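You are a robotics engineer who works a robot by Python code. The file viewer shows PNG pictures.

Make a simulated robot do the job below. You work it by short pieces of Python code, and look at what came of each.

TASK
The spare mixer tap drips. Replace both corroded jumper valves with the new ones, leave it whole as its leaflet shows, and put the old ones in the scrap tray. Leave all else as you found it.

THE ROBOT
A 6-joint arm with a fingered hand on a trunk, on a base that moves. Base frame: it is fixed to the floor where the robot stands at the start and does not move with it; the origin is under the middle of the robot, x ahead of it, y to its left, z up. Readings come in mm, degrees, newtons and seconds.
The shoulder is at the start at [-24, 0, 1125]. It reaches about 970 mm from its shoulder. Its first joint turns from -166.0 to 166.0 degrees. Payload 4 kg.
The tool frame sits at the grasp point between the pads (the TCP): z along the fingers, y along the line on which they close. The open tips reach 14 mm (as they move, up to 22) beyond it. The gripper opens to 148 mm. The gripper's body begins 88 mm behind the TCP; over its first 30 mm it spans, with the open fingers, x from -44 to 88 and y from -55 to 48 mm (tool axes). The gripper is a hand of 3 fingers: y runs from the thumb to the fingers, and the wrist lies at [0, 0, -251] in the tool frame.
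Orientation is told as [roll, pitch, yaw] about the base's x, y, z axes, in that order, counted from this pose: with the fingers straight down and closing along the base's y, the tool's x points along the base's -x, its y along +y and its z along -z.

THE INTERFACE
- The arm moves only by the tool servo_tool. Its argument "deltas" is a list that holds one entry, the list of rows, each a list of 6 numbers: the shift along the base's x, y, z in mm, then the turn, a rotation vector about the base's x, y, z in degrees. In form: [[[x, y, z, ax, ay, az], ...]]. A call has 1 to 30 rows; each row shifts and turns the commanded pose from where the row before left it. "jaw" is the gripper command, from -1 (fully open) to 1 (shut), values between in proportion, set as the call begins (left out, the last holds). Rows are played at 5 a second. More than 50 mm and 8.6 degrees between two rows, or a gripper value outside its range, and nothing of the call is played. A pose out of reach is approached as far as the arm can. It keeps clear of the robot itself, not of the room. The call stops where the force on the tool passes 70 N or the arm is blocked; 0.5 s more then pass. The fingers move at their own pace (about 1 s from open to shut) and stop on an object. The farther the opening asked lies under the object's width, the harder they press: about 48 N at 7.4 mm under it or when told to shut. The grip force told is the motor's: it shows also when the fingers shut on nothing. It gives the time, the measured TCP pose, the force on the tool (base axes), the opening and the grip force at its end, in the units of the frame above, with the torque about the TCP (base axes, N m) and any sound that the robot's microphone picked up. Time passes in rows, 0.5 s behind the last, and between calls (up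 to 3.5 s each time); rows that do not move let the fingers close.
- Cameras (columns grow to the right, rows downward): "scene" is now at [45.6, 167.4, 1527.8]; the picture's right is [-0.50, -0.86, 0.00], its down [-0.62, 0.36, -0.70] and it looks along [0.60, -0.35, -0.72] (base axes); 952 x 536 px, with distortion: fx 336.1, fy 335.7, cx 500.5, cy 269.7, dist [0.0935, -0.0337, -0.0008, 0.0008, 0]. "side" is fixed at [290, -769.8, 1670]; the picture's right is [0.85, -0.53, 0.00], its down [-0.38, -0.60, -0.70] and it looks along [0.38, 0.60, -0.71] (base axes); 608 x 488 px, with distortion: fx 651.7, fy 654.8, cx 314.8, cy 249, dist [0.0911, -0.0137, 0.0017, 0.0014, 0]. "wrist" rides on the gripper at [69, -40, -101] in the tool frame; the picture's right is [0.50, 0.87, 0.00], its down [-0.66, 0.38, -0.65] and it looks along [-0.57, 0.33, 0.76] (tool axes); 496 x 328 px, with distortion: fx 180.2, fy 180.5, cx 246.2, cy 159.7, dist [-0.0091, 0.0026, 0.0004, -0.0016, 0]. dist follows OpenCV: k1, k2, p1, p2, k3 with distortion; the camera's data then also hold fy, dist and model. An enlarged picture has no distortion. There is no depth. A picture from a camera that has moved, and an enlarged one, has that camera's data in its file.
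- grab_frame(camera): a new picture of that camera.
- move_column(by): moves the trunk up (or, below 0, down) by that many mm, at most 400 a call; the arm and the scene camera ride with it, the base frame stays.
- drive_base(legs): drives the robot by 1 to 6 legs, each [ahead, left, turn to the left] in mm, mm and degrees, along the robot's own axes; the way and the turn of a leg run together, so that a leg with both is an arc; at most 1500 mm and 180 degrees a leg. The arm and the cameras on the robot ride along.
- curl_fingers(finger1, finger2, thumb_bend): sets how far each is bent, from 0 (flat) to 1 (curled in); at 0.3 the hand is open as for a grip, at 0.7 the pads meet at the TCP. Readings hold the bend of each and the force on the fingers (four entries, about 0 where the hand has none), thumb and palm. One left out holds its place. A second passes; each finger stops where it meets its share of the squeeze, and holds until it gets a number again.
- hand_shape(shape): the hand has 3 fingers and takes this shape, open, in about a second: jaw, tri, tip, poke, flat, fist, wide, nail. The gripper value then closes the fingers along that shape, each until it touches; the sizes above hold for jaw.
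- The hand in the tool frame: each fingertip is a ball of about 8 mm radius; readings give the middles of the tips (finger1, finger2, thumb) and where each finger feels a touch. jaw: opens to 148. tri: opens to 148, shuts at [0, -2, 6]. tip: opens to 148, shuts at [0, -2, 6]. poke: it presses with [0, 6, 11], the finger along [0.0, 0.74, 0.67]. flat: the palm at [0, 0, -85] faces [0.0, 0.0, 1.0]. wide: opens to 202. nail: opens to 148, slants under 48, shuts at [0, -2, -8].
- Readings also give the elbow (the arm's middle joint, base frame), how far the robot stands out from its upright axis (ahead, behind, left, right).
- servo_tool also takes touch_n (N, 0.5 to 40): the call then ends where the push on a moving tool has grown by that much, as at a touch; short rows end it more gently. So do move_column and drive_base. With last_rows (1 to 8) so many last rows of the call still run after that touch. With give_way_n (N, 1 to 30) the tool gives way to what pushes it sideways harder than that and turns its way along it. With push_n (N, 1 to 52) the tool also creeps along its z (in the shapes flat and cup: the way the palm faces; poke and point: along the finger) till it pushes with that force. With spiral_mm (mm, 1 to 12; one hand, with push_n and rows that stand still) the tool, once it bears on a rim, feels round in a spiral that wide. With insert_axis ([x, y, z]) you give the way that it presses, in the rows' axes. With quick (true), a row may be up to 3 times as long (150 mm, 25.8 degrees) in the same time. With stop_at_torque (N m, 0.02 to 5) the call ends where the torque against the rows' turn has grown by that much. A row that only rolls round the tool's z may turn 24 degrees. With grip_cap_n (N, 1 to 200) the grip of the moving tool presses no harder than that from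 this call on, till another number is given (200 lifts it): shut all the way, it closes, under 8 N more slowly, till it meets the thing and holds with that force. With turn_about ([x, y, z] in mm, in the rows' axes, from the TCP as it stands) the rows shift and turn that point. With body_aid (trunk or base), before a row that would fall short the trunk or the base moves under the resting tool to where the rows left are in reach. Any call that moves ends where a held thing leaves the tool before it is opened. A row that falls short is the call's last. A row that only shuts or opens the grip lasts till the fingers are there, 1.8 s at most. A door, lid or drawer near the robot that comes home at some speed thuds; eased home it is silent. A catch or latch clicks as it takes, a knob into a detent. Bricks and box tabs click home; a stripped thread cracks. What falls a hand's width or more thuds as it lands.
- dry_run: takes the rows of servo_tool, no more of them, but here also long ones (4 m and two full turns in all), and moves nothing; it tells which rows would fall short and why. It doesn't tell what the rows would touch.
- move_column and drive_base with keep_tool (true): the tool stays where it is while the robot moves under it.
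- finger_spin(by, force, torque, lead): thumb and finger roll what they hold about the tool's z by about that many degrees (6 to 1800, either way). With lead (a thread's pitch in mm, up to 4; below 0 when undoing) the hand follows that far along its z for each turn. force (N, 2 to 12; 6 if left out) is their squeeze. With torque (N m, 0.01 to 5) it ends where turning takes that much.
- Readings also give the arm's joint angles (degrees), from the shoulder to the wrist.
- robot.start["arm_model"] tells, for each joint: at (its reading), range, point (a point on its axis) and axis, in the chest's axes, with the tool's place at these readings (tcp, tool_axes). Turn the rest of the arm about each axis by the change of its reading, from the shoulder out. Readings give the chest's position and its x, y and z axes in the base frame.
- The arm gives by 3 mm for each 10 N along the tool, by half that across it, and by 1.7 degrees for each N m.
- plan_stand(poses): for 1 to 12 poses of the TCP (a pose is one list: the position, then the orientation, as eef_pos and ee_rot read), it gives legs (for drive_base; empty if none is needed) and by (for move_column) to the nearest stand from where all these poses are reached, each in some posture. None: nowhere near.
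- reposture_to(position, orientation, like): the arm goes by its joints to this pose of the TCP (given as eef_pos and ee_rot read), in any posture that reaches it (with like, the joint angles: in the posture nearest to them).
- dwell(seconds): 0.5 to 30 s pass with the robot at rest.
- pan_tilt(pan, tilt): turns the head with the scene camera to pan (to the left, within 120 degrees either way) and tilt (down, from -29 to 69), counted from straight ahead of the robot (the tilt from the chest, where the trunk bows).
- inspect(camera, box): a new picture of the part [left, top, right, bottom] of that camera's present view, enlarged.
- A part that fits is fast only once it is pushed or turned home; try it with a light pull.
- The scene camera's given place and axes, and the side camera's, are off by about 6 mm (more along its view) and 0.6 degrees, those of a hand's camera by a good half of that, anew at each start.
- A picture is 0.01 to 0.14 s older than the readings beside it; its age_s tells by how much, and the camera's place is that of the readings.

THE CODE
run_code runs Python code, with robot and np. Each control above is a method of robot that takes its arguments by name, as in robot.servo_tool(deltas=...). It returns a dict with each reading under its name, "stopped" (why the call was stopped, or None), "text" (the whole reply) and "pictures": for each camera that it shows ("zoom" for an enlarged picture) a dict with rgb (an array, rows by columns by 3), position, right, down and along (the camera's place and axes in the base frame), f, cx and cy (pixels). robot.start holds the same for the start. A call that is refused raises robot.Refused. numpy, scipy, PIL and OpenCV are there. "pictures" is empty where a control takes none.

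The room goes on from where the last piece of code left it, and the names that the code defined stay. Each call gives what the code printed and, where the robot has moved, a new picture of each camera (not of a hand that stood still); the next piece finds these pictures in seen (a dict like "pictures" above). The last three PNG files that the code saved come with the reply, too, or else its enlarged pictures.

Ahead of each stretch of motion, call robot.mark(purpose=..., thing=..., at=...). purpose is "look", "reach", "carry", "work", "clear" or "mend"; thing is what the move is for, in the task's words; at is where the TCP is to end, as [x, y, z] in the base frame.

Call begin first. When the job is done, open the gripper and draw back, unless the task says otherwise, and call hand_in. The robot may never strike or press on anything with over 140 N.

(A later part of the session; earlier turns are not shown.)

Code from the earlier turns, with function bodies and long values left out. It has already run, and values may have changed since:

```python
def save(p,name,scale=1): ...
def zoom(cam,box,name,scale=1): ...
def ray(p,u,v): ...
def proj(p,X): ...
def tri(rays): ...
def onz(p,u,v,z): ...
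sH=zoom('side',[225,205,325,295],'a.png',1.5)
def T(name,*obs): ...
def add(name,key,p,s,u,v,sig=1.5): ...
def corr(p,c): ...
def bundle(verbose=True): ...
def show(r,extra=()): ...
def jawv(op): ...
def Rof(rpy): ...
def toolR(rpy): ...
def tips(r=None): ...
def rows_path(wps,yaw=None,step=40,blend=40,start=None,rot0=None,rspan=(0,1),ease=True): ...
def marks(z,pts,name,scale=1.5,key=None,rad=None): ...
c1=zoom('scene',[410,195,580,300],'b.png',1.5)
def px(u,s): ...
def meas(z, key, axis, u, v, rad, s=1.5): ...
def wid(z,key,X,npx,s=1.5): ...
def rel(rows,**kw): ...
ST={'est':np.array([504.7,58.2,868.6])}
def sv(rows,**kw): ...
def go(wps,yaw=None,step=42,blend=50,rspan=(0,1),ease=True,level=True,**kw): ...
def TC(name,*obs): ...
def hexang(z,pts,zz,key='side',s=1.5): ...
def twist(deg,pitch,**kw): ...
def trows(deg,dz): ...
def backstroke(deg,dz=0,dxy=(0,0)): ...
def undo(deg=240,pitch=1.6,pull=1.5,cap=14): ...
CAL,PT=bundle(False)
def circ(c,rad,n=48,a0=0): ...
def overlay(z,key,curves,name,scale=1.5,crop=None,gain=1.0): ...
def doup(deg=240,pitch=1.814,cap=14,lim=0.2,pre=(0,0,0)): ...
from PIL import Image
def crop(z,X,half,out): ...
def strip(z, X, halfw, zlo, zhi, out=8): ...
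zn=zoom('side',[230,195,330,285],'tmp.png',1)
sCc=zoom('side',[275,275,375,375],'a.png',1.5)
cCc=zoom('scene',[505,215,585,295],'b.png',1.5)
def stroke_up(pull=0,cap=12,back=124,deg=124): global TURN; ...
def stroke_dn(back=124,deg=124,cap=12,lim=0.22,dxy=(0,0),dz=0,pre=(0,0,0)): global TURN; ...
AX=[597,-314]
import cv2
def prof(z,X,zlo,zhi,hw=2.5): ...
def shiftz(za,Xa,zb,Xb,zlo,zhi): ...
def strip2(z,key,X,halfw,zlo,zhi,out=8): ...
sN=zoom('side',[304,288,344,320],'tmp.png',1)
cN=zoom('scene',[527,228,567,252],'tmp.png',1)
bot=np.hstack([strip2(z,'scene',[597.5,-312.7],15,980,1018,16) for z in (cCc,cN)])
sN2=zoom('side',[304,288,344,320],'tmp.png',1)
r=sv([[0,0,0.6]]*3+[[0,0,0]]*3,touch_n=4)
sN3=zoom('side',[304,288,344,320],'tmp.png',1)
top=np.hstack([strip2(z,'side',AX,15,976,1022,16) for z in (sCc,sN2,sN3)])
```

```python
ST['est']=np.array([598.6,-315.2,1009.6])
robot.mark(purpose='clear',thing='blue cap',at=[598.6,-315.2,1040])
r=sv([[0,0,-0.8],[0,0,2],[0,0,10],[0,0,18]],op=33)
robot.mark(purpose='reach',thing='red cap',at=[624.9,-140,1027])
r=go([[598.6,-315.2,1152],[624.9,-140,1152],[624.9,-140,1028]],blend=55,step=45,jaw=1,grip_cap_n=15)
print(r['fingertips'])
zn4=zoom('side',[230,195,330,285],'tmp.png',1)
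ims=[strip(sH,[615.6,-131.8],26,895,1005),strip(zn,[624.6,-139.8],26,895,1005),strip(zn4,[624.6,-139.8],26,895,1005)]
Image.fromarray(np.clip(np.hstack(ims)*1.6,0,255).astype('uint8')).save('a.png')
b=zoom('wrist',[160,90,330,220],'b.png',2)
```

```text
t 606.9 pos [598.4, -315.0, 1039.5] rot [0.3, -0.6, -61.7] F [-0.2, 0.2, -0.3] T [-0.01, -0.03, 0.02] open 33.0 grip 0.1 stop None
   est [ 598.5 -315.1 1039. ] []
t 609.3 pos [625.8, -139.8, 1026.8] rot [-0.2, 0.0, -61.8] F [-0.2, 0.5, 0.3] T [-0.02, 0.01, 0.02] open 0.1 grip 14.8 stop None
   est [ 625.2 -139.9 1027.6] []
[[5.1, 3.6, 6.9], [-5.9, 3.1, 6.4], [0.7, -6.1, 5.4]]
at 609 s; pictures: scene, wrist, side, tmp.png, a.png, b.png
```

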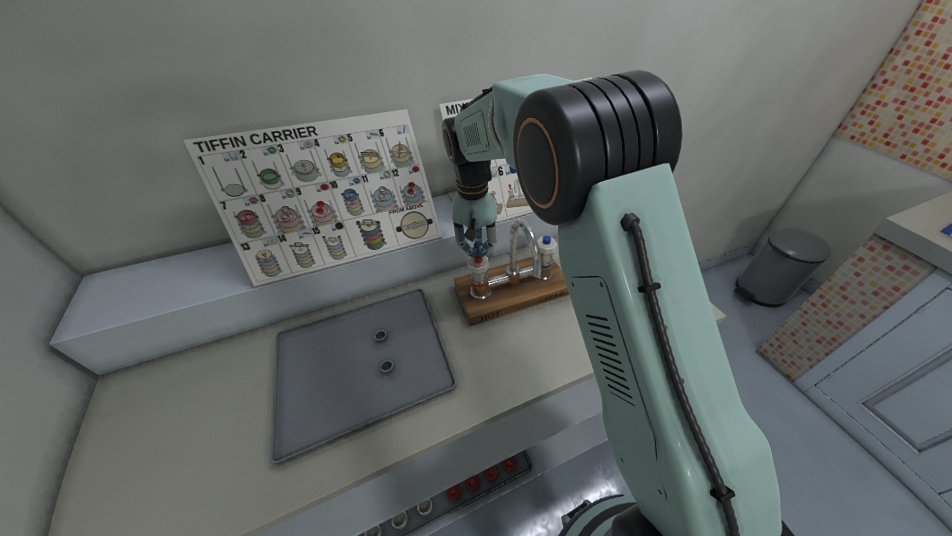

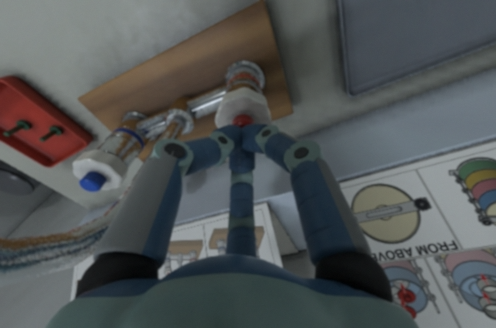

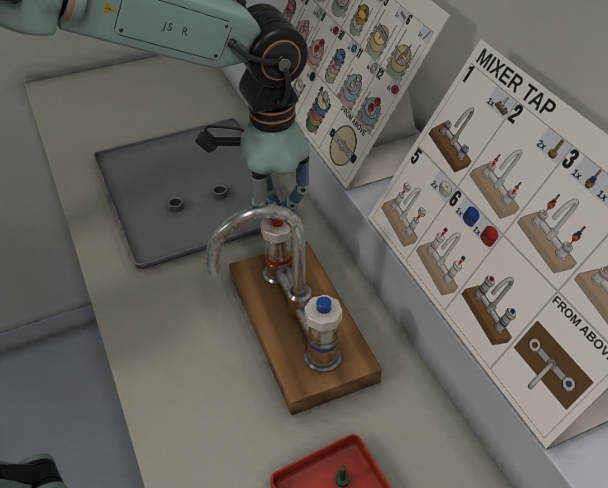

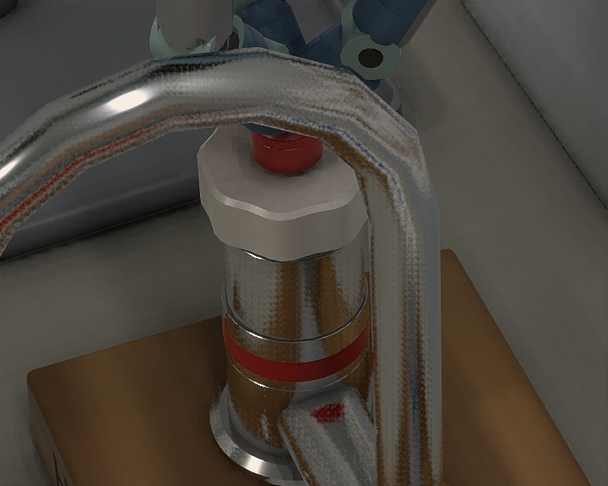

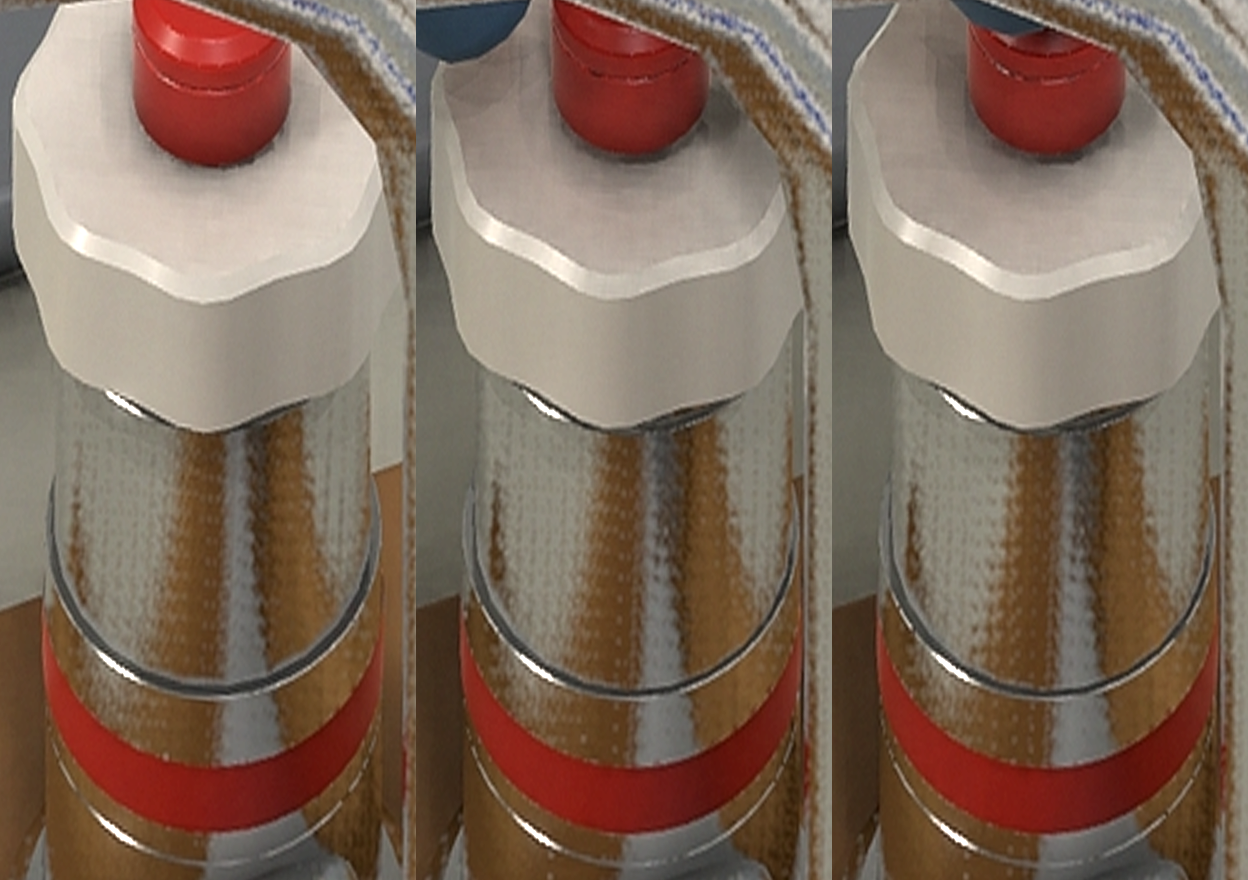

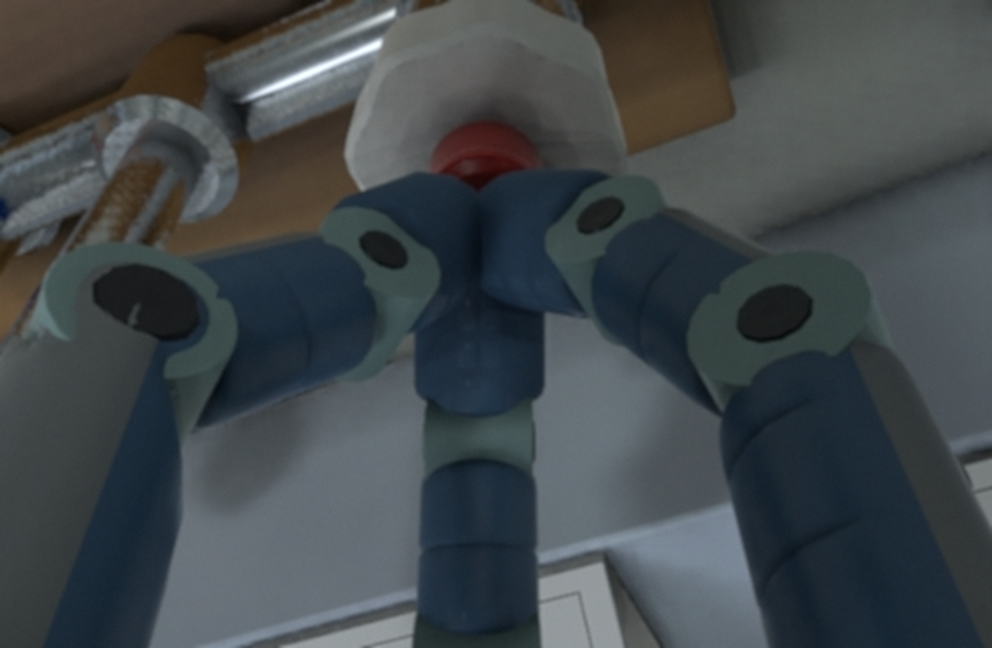

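```python
robot.mark(purpose='work',thing='red cap',at=[625.2,-139.5,1020])
r=sv([[0.2,0.4,-2]]+[[0,0,-2]]*2+[[0,0,-1.5]]*11+[[0,0,0]]*2,touch_n=32)
print(r['fingertips'],r['finger forces'], r.get('heard'))
zn5=zoom('side',[230,195,330,285],'tmp.png',1)
ims=[strip(sH,[615.6,-131.8],26,895,1005),strip(zn4,[624.6,-139.8],26,895,1005),strip(zn5,[624.6,-139.8],26,895,1005)]
Image.fromarray(np.clip(np.hstack(ims)*1.6,0,255).astype('uint8')).save('a.png')
b=zoom('wrist',[160,90,330,220],'b.png',2)
```

```text
t 612.4 pos [627.4, -139.4, 1023.8] rot [0.3, 0.2, -61.8] F [1.1, 0.7, 3.2] T [0.02, -0.02, -0.04] open 0.1 grip 14.8 stop stopped in row 13: the force on the tool changed by as much as was asked; the commanded pose now lies on the row's line, as far along as the tool got
   est [ 627.4 -139.4 1023.8] []
[[5.1, 3.6, 6.9], [-5.9, 3.1, 6.4], [0.7, -6.1, 5.4]] [0.0, 0.0, 0.0, 0.1, 0.0, 0.1] None
at 612 s; pictures: scene, wrist, side, tmp.png, a.png, b.png
```

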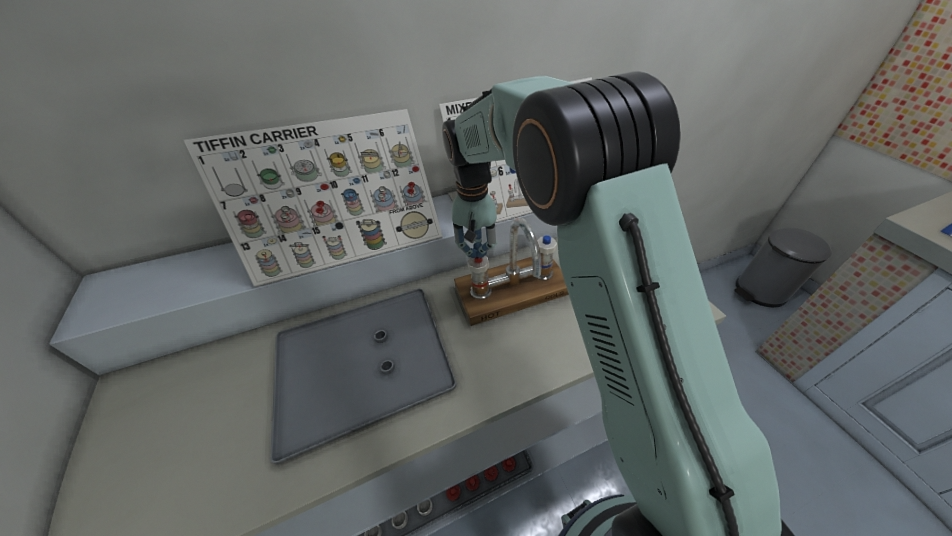

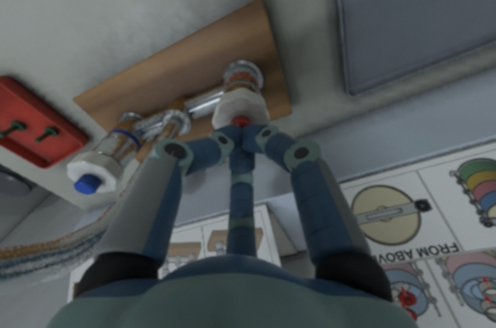

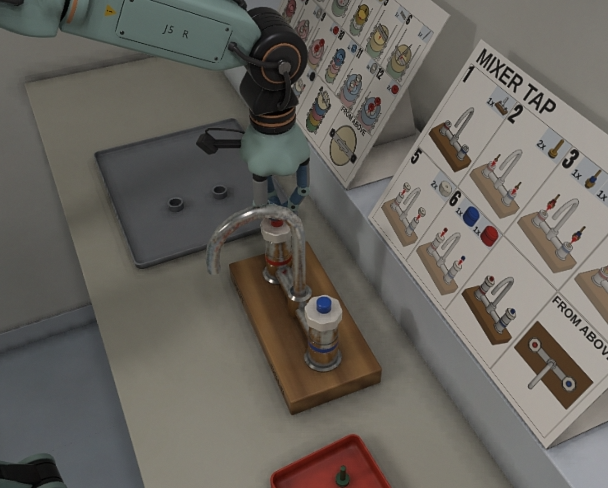

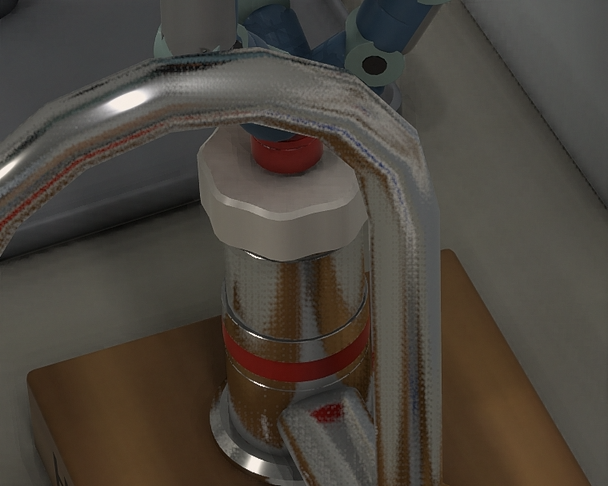

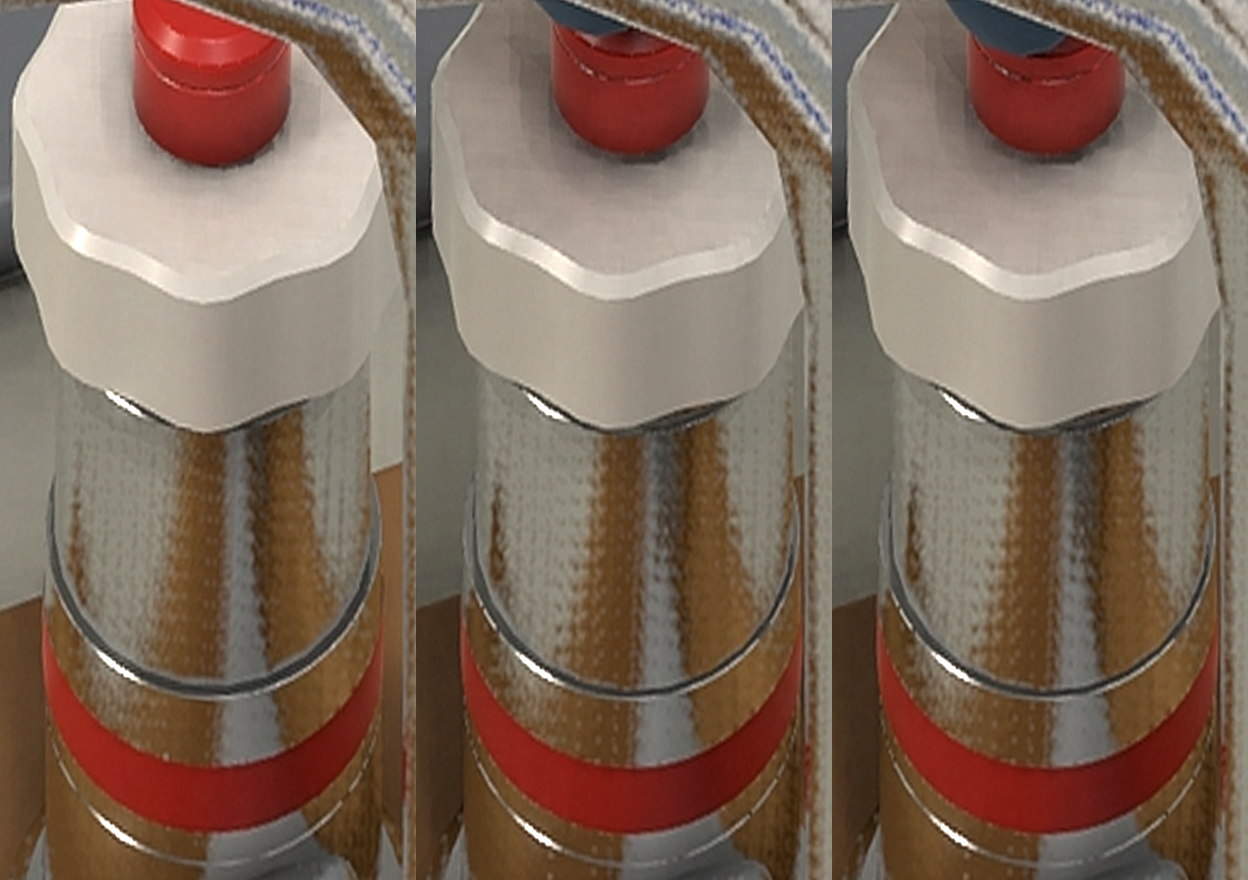

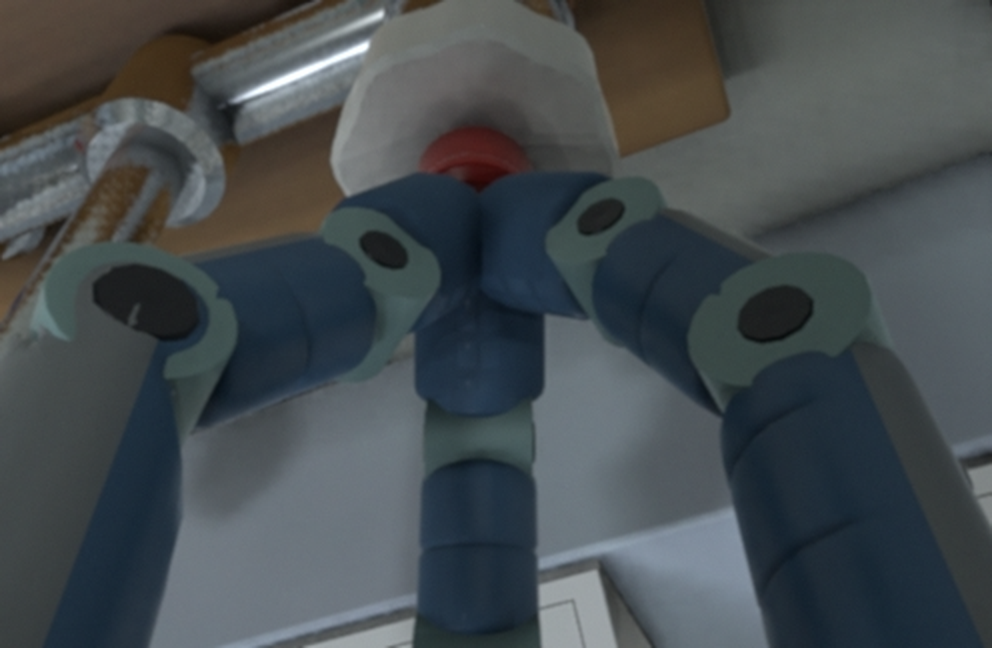

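```python
cR=zoom('scene',[456,245,506,305],'tmp.png',1)
cands=[(k,v) for k,v in globals().items() if isinstance(v,dict) and 'rgb' in v and abs(v['position'][2]-1528)<40]
for k,v in cands: print(k,np.round(v['position'],1),round(v['f']),v['rgb'].shape,np.round(proj(corr(v,CAL['scene']),np.array([615.8,-131.1,1000]))[:2]))
```

```text
z3 [  45.6  167.4 1527.8] 2021 (537, 952, 3) [196. 643.]
z5 [  45.6  167.4 1527.8] 1511 (537, 952, 3) [181. 217.]
z6 [  45.6  167.4 1527.8] 1177 (537, 952, 3) [808. -74.]
cT [  45.6  167.4 1527.8] 1905 (537, 952, 3) [295. 218.]
cA [  45.6  167.4 1527.8] 702 (537, 952, 3) [441. 152.]
zb [  45.6  167.4 1527.8] 771 (537, 952, 3) [ 353. -185.]
sc [  43.6  165.7 1530.2] 771 (537, 952, 3) [ 349. -182.]
c1 [ 120.2   97.3 1527.8] 1722 (537, 952, 3) [383. 343.]
c2 [ 120.2   97.3 1527.8] 1364 (537, 952, 3) [ 935. -170.]
q2 [  42.   167.6 1532.2] 702 (537, 952, 3) [439. 156.]
c [ 120.2   97.4 1527.8] 2578 (537, 952, 3) [-83. 361.]
c3 [ 120.4   97.3 1527.8] 2032 (537, 952, 3) [ 724. -346.]
cHexH [ 120.5   97.3 1527.7] 2123 (537, 952, 3) [393. 266.]
zl [ 120.4   97.3 1527.8] 1656 (537, 952, 3) [266. 910.]
zl2 [ 120.4   97.3 1527.8] 1092 (537, 952, 3) [339. 607.]
cBodyH [ 120.4   97.3 1527.8] 2123 (537, 952, 3) [393. 266.]
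cTap2 [ 120.3   97.3 1527.7] 2005 (537, 952, 3) [221. 281.]
cTray2 [ 120.3   97.3 1527.7] 1267 (537, 952, 3) [ 848. -104.]
cCc [ 120.7   97.2 1527.7] 2256 (537, 952, 3) [ 21. 316.]
cHWupC [ 120.4   97.3 1527.8] 2578 (537, 952, 3) [-83. 361.]
cRingC [ 120.4   97.2 1527.8] 3649 (537, 952, 3) [1432. -802.]
cNewC [ 120.3   97.3 1527.8] 2578 (537, 952, 3) [-83. 361.]
cHWc [ 120.6   97.1 1527.8] 2578 (537, 952, 3) [-83. 361.]
cSh2 [ 120.4   97.3 1527.8] 2578 (537, 952, 3) [-83. 361.]
cHd2 [ 120.2   97.3 1527.8] 2578 (537, 952, 3) [-83. 361.]
cCap2 [ 120.5   97.2 1527.8] 2578 (537, 952, 3) [-83. 361.]
cN [ 120.3   97.3 1527.8] 4813 (537, 952, 3) [-526.  585.]
cR [ 120.1   97.4 1527.6] 3004 (537, 952, 3) [439. 153.]
at 612 s; pictures: tmp.png
```

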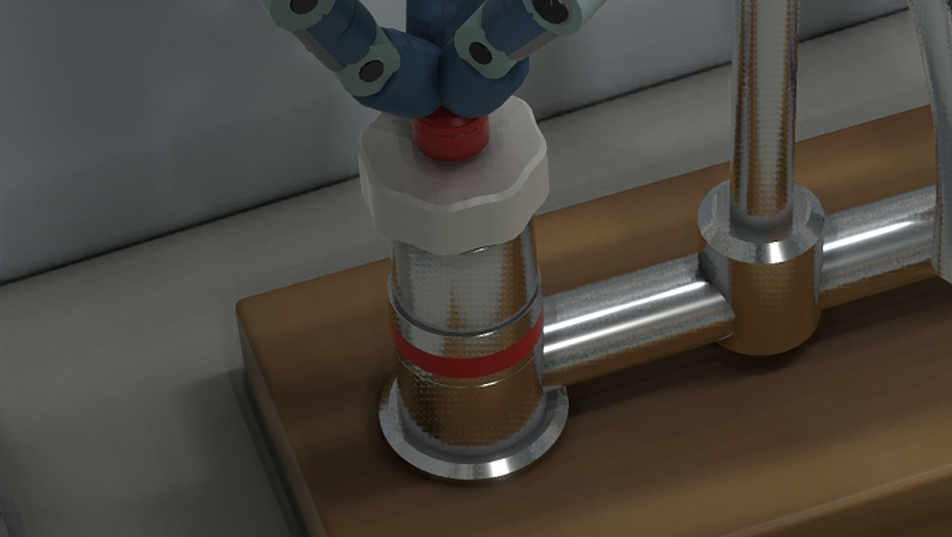

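```python
cR=zoom('scene',[463,250,497,296],'tmp.png',1)
ims=[strip2(c1,'scene',[615.8,-131.1],27,900,1015,8),strip2(cR,'scene',[624.8,-139.1],27,900,1015,8)]
Image.fromarray(np.clip(np.hstack(ims)*1.5,0,255).astype('uint8')).save('a.png')
```

```text
at 612 s; pictures: tmp.png, a.png
```

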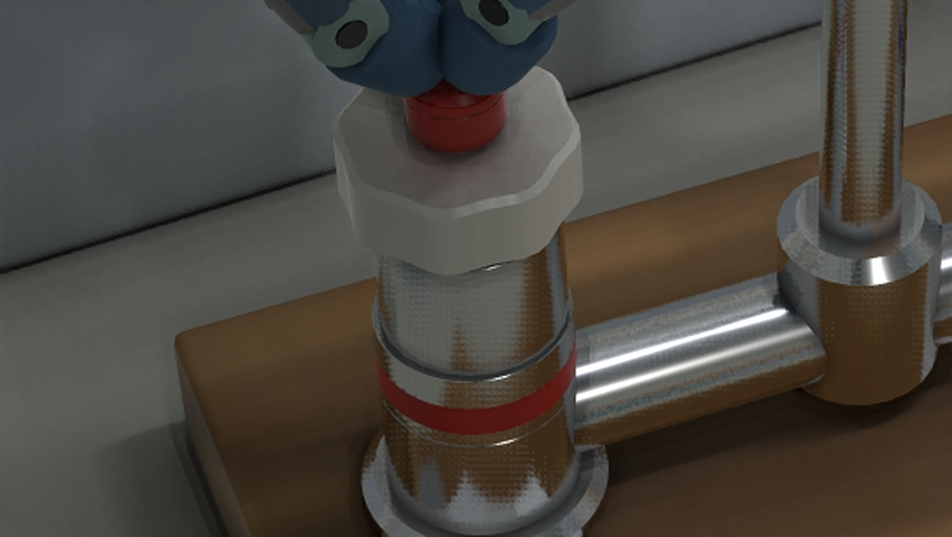

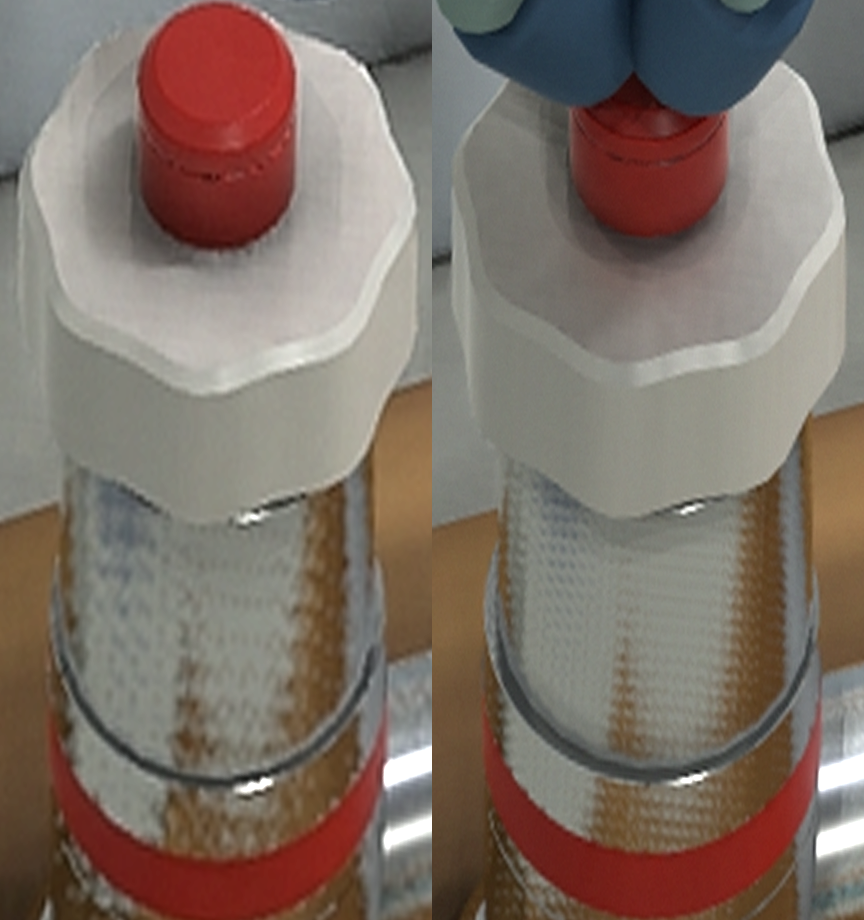

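```python
robot.mark(purpose='mend',thing='red cap',at=[625.2,-139.9,1024])
ST['est']=np.array([626.8,-139.6,1023.6])
r=sv([[0,0,2],[-1.5,-0.3,0],[0,0,-3],[0,0,-6],[0,0,-4.5],[0,0,-1.5]],op=31)
r=sv([[0,0,0]]*5,jaw=1,grip_cap_n=20)
print(r['fingertips'],r['finger forces'])
c=zoom('wrist',[160,90,330,220],'c.png',2)
r=sv([[0,0,1.5],[0,0,2],[0,0,2.5],[0,0,3],[0,0,3],[0,0,3]],touch_n=25)
print(r['fingertips'],r['finger forces'],r.get('heard'))
b=zoom('wrist',[160,90,330,220],'b.png',2)
a=zoom('scene',[463,240,497,276],'a.png',1.2)
c=zoom('side',[255,195,300,240],'c.png',1.5)
```

```text
t 613.9 pos [624.0, -140.0, 1009.1] rot [0.0, 0.1, -61.9] F [0.3, -0.1, 0.0] T [-0.01, 0.01, 0.0] open 30.3 grip 0.0 stop None
   est [ 624.9 -139.9 1010.1] []
t 615.8 pos [624.0, -140.0, 1009.2] rot [0.0, 0.1, -61.9] F [0.2, 0.3, 0.4] T [0.04, -0.01, -0.02] open 14.5 grip 20.3 stop None
   est [ 624.6 -140.  1009.9] ['mean force: [-0.1, 0.19, 0.27]', 'touch: [[8.3, 4.9, 4.8], [-8.6, 6.1, 4.9], [-1.1, -9.1, 4.4]]', 'heard: pop']
[[12.0, 6.0, 6.8], [-13.4, 7.8, 5.7], [0.2, -13.4, 4.5]] [19.3, 19.5, 0.0, 0.0, 18.4, 0.0]
t 617.4 pos [623.9, -141.0, 1024.1] rot [0.0, 0.1, -61.9] F [0.3, -0.3, 0.4] T [-0.01, 0.01, 0.04] open 14.5 grip 20.4 stop None
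   est [ 624.4 -140.3 1024.6] ['touch: [[8.2, 5.5, 5.1], [-9.7, 5.7, 5.4], [-0.5, -7.7, 3.5]]']
[[11.9, 6.9, 6.2], [-13.4, 7.8, 5.7], [0.2, -13.4, 4.5]] [18.9, 20.9, 0.1, 0.0, 17.8, 0.0] None
at 617 s; pictures: scene, wrist, side, b.png, a.png, c.png
```

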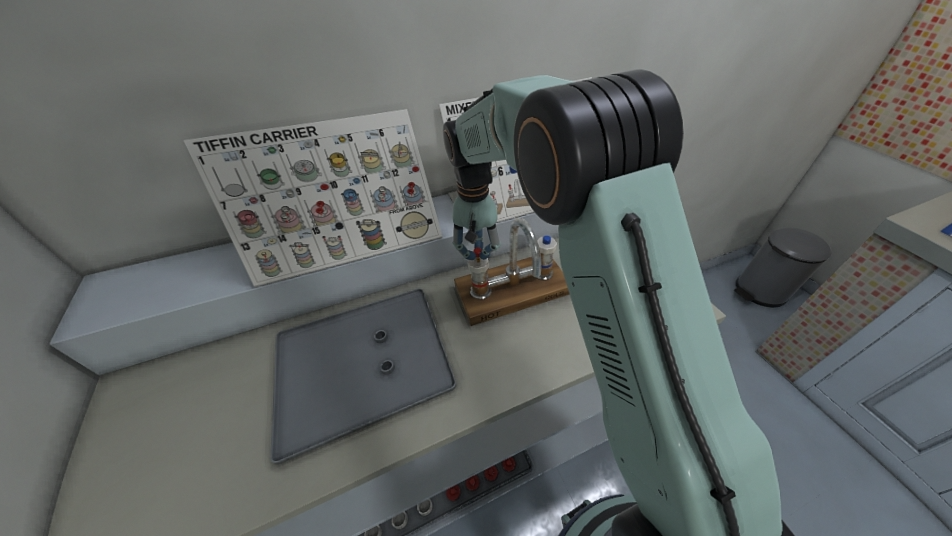

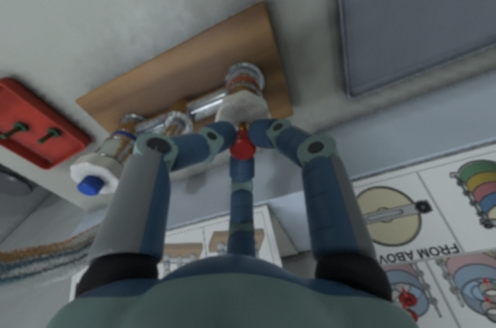

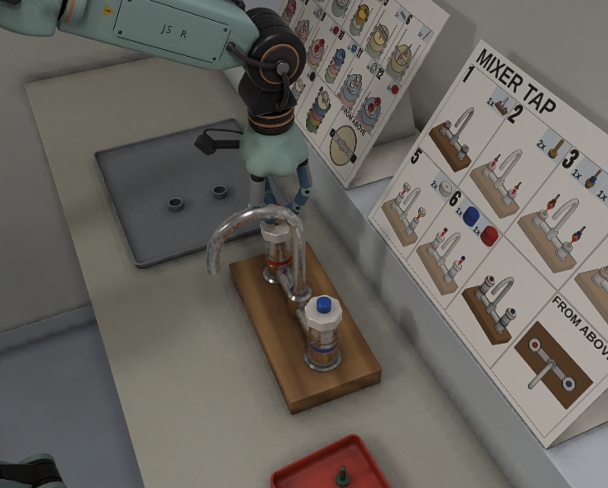

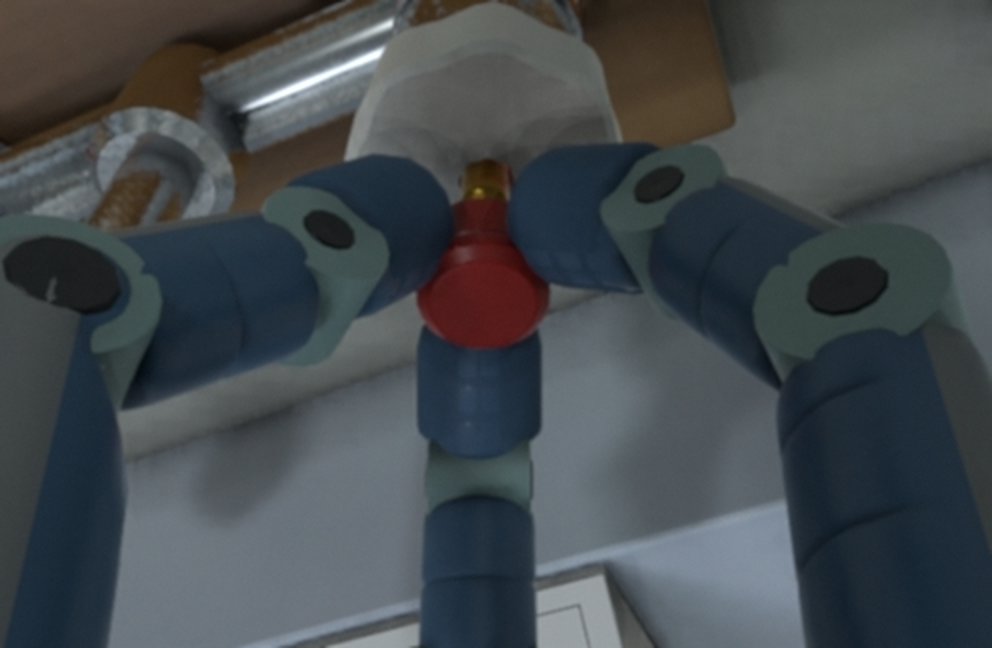

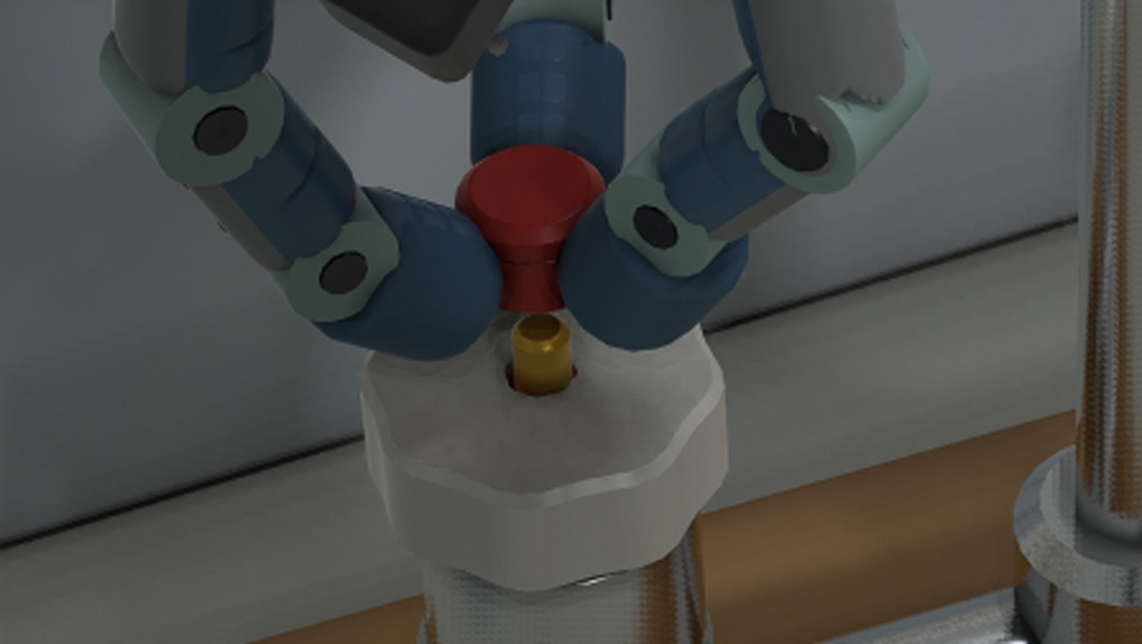

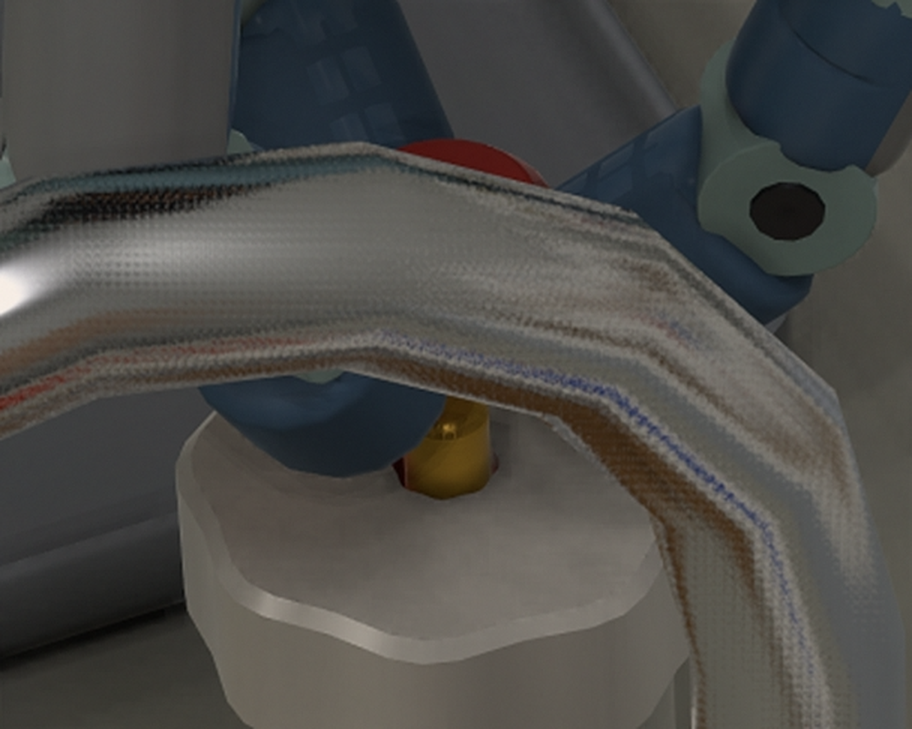

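```python
robot.mark(purpose='mend',thing='red cap',at=[624.2,-140.1,1007.5])
r=sv([[-0.2,0.2,-2],[0,0,-3],[0,0,-3],[0,0,-3],[0,0,-2.5],[0,0,-1.5],[0,0,-1.2],[0,0,-1],[0,0,-1],[0,0,-0.8],[0,0,0]],touch_n=5)
print(r['fingertips'],r['finger forces'],r.get('heard'))
zn6=zoom('side',[230,195,330,285],'tmp.png',1)
cR2=zoom('scene',[463,250,497,296],'tmp.png',1)
ims=[strip2(c1,'scene',[615.8,-131.1],22,960,1020,12),strip2(cR,'scene',[624.8,-139.1],22,960,1020,12),strip2(cR2,'scene',[624.8,-139.1],22,960,1020,12)]
Image.fromarray(np.clip(np.hstack(ims)*1.5,0,255).astype('uint8')).save('a.png')
b=zoom('wrist',[160,90,330,220],'b.png',2)
```

```text
t 619.8 pos [623.2, -140.5, 1007.2] rot [0.1, 0.0, -61.9] F [-0.1, 0.4, 5.6] T [-0.02, -0.04, 0.01] open 14.0 grip 19.6 stop None
   est [ 623.9 -140.2 1006.1] ['touch: [[7.7, 6.0, 4.6], [-10.4, 5.6, 5.8], [-0.7, -7.5, 4.9]]']
[[11.9, 6.9, 6.2], [-14.6, 8.1, 5.9], [0.2, -13.4, 4.5]] [19.7, 25.8, 0.0, 0.0, 17.1, 0.0] None
at 620 s; pictures: scene, wrist, side, tmp.png, a.png, b.png
```

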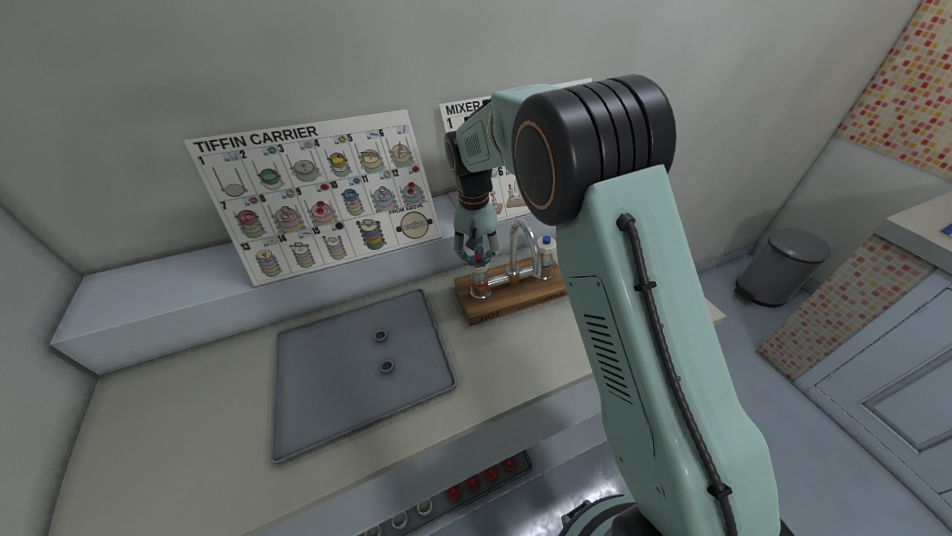

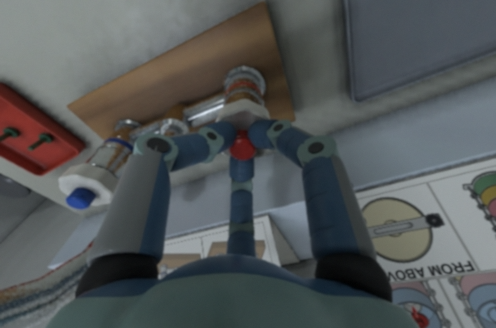

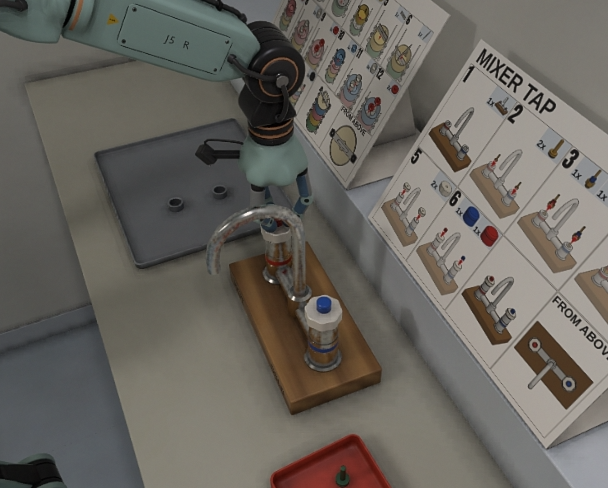

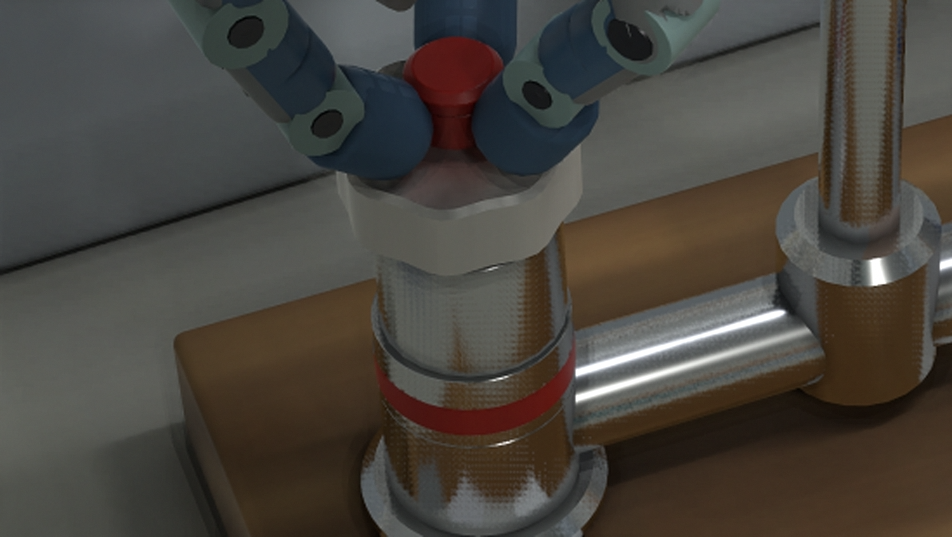

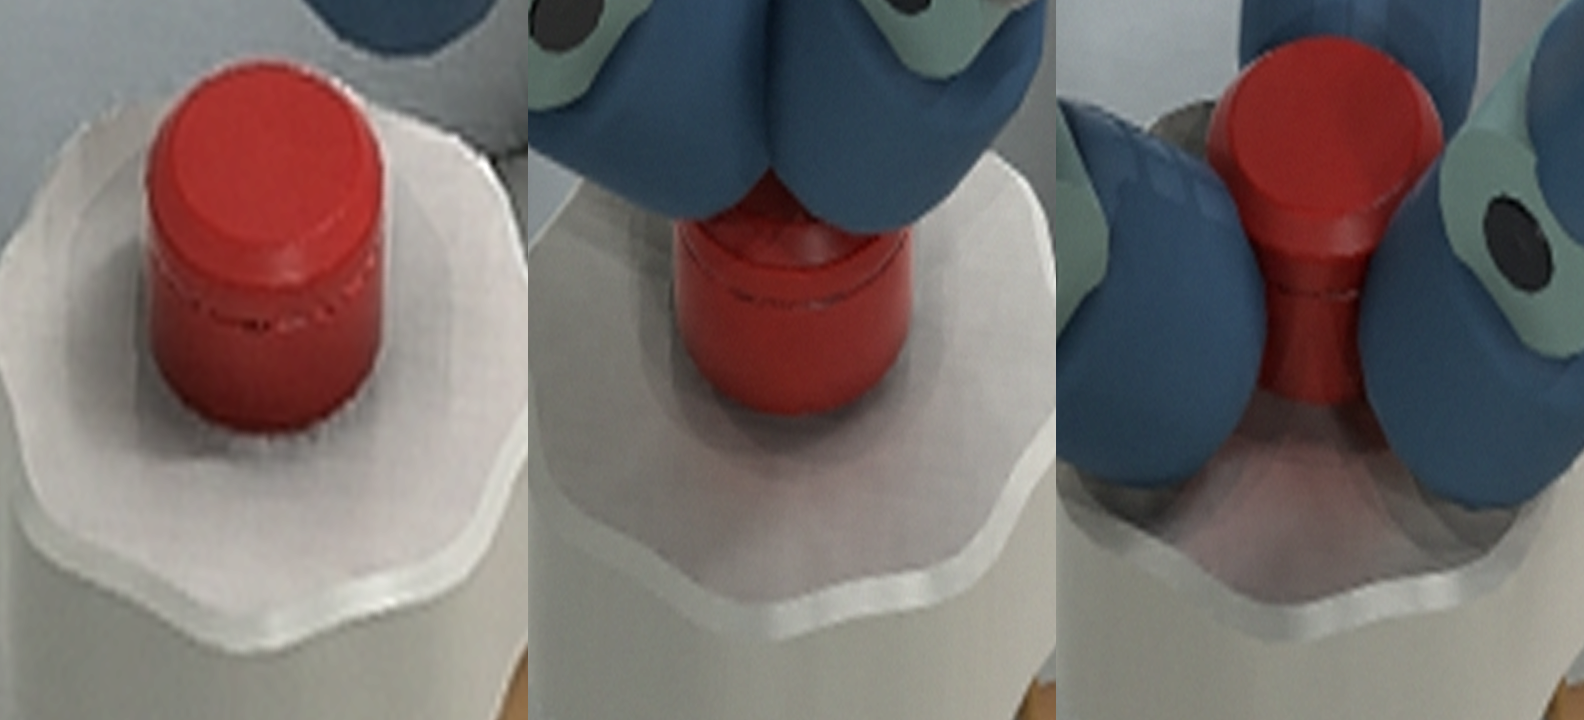

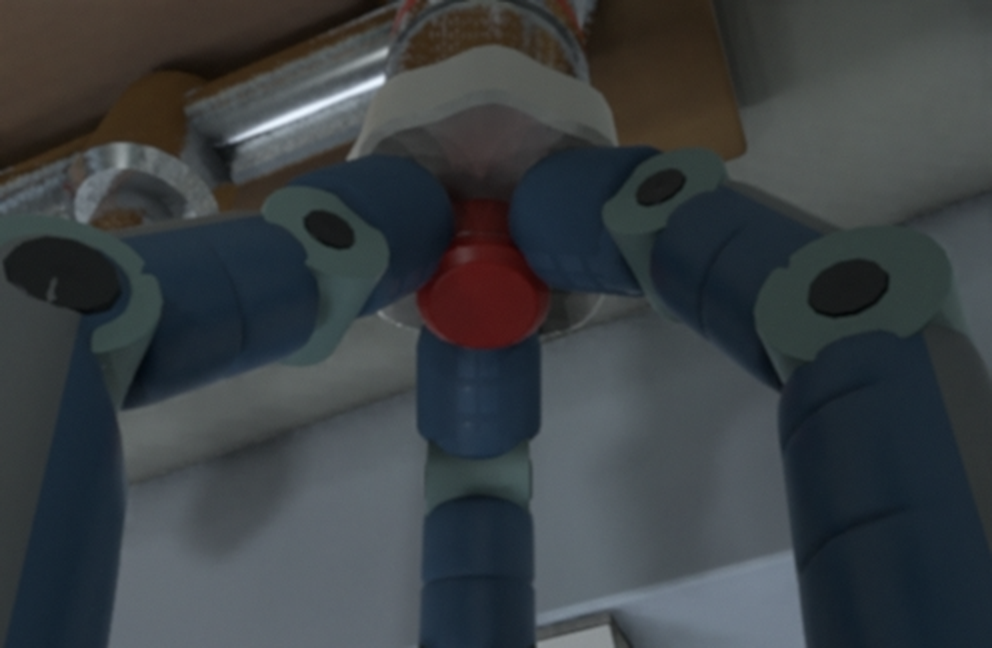

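```python
robot.mark(purpose='mend',thing='red cap',at=[624.8,-139.9,1026])
r=sv([[0,0,0.5],[0,0,0.4]],jaw=1,grip_cap_n=4)
print(r['finger forces'],r.get('heard'))
r=sv([[0,0,0],[0,0,0.8],[0.4,0.2,3],[0.4,0.1,8],[0,0,6],[0,0,2]],op=27)
print(r['fingertips'],r.get('heard'))
cR3=zoom('scene',[463,250,497,296],'tmp.png',1)
ims=[strip2(c1,'scene',[615.8,-131.1],22,960,1020,12),strip2(cR,'scene',[624.8,-139.1],22,960,1020,12),strip2(cR3,'scene',[624.8,-139.1],22,960,1020,12)]
Image.fromarray(np.clip(np.hstack(ims)*1.5,0,255).astype('uint8')).save('a.png')
b=zoom('wrist',[160,90,330,220],'b.png',2)
```

```text
t 620.7 pos [623.2, -140.5, 1007.4] rot [0.2, 0.0, -61.9] F [0.0, -0.1, 3.4] T [0.03, -0.03, 0.01] open 14.8 grip 5.1 stop None
   est [ 623.7 -140.3 1007.1] ['touch: [[8.7, 5.6, 7.4], [-10.7, 5.2, 5.8], [-1.4, -9.0, 4.7]]']
[10.9, 11.2, 0.0, 0.0, 4.4, 0.0] None
t 623.3 pos [624.3, -140.1, 1026.1] rot [0.1, 0.1, -61.9] F [-0.1, -0.8, 0.4] T [-0.03, -0.02, -0.03] open 27.1 grip 0.2 stop None
   est [ 624.4 -140.  1026.7] []
[[18.8, 10.4, 6.2], [-18.8, 10.8, 6.2], [0.0, -22.1, 6.4]] None
at 623 s; pictures: scene, wrist, side, tmp.png, a.png, b.png
```

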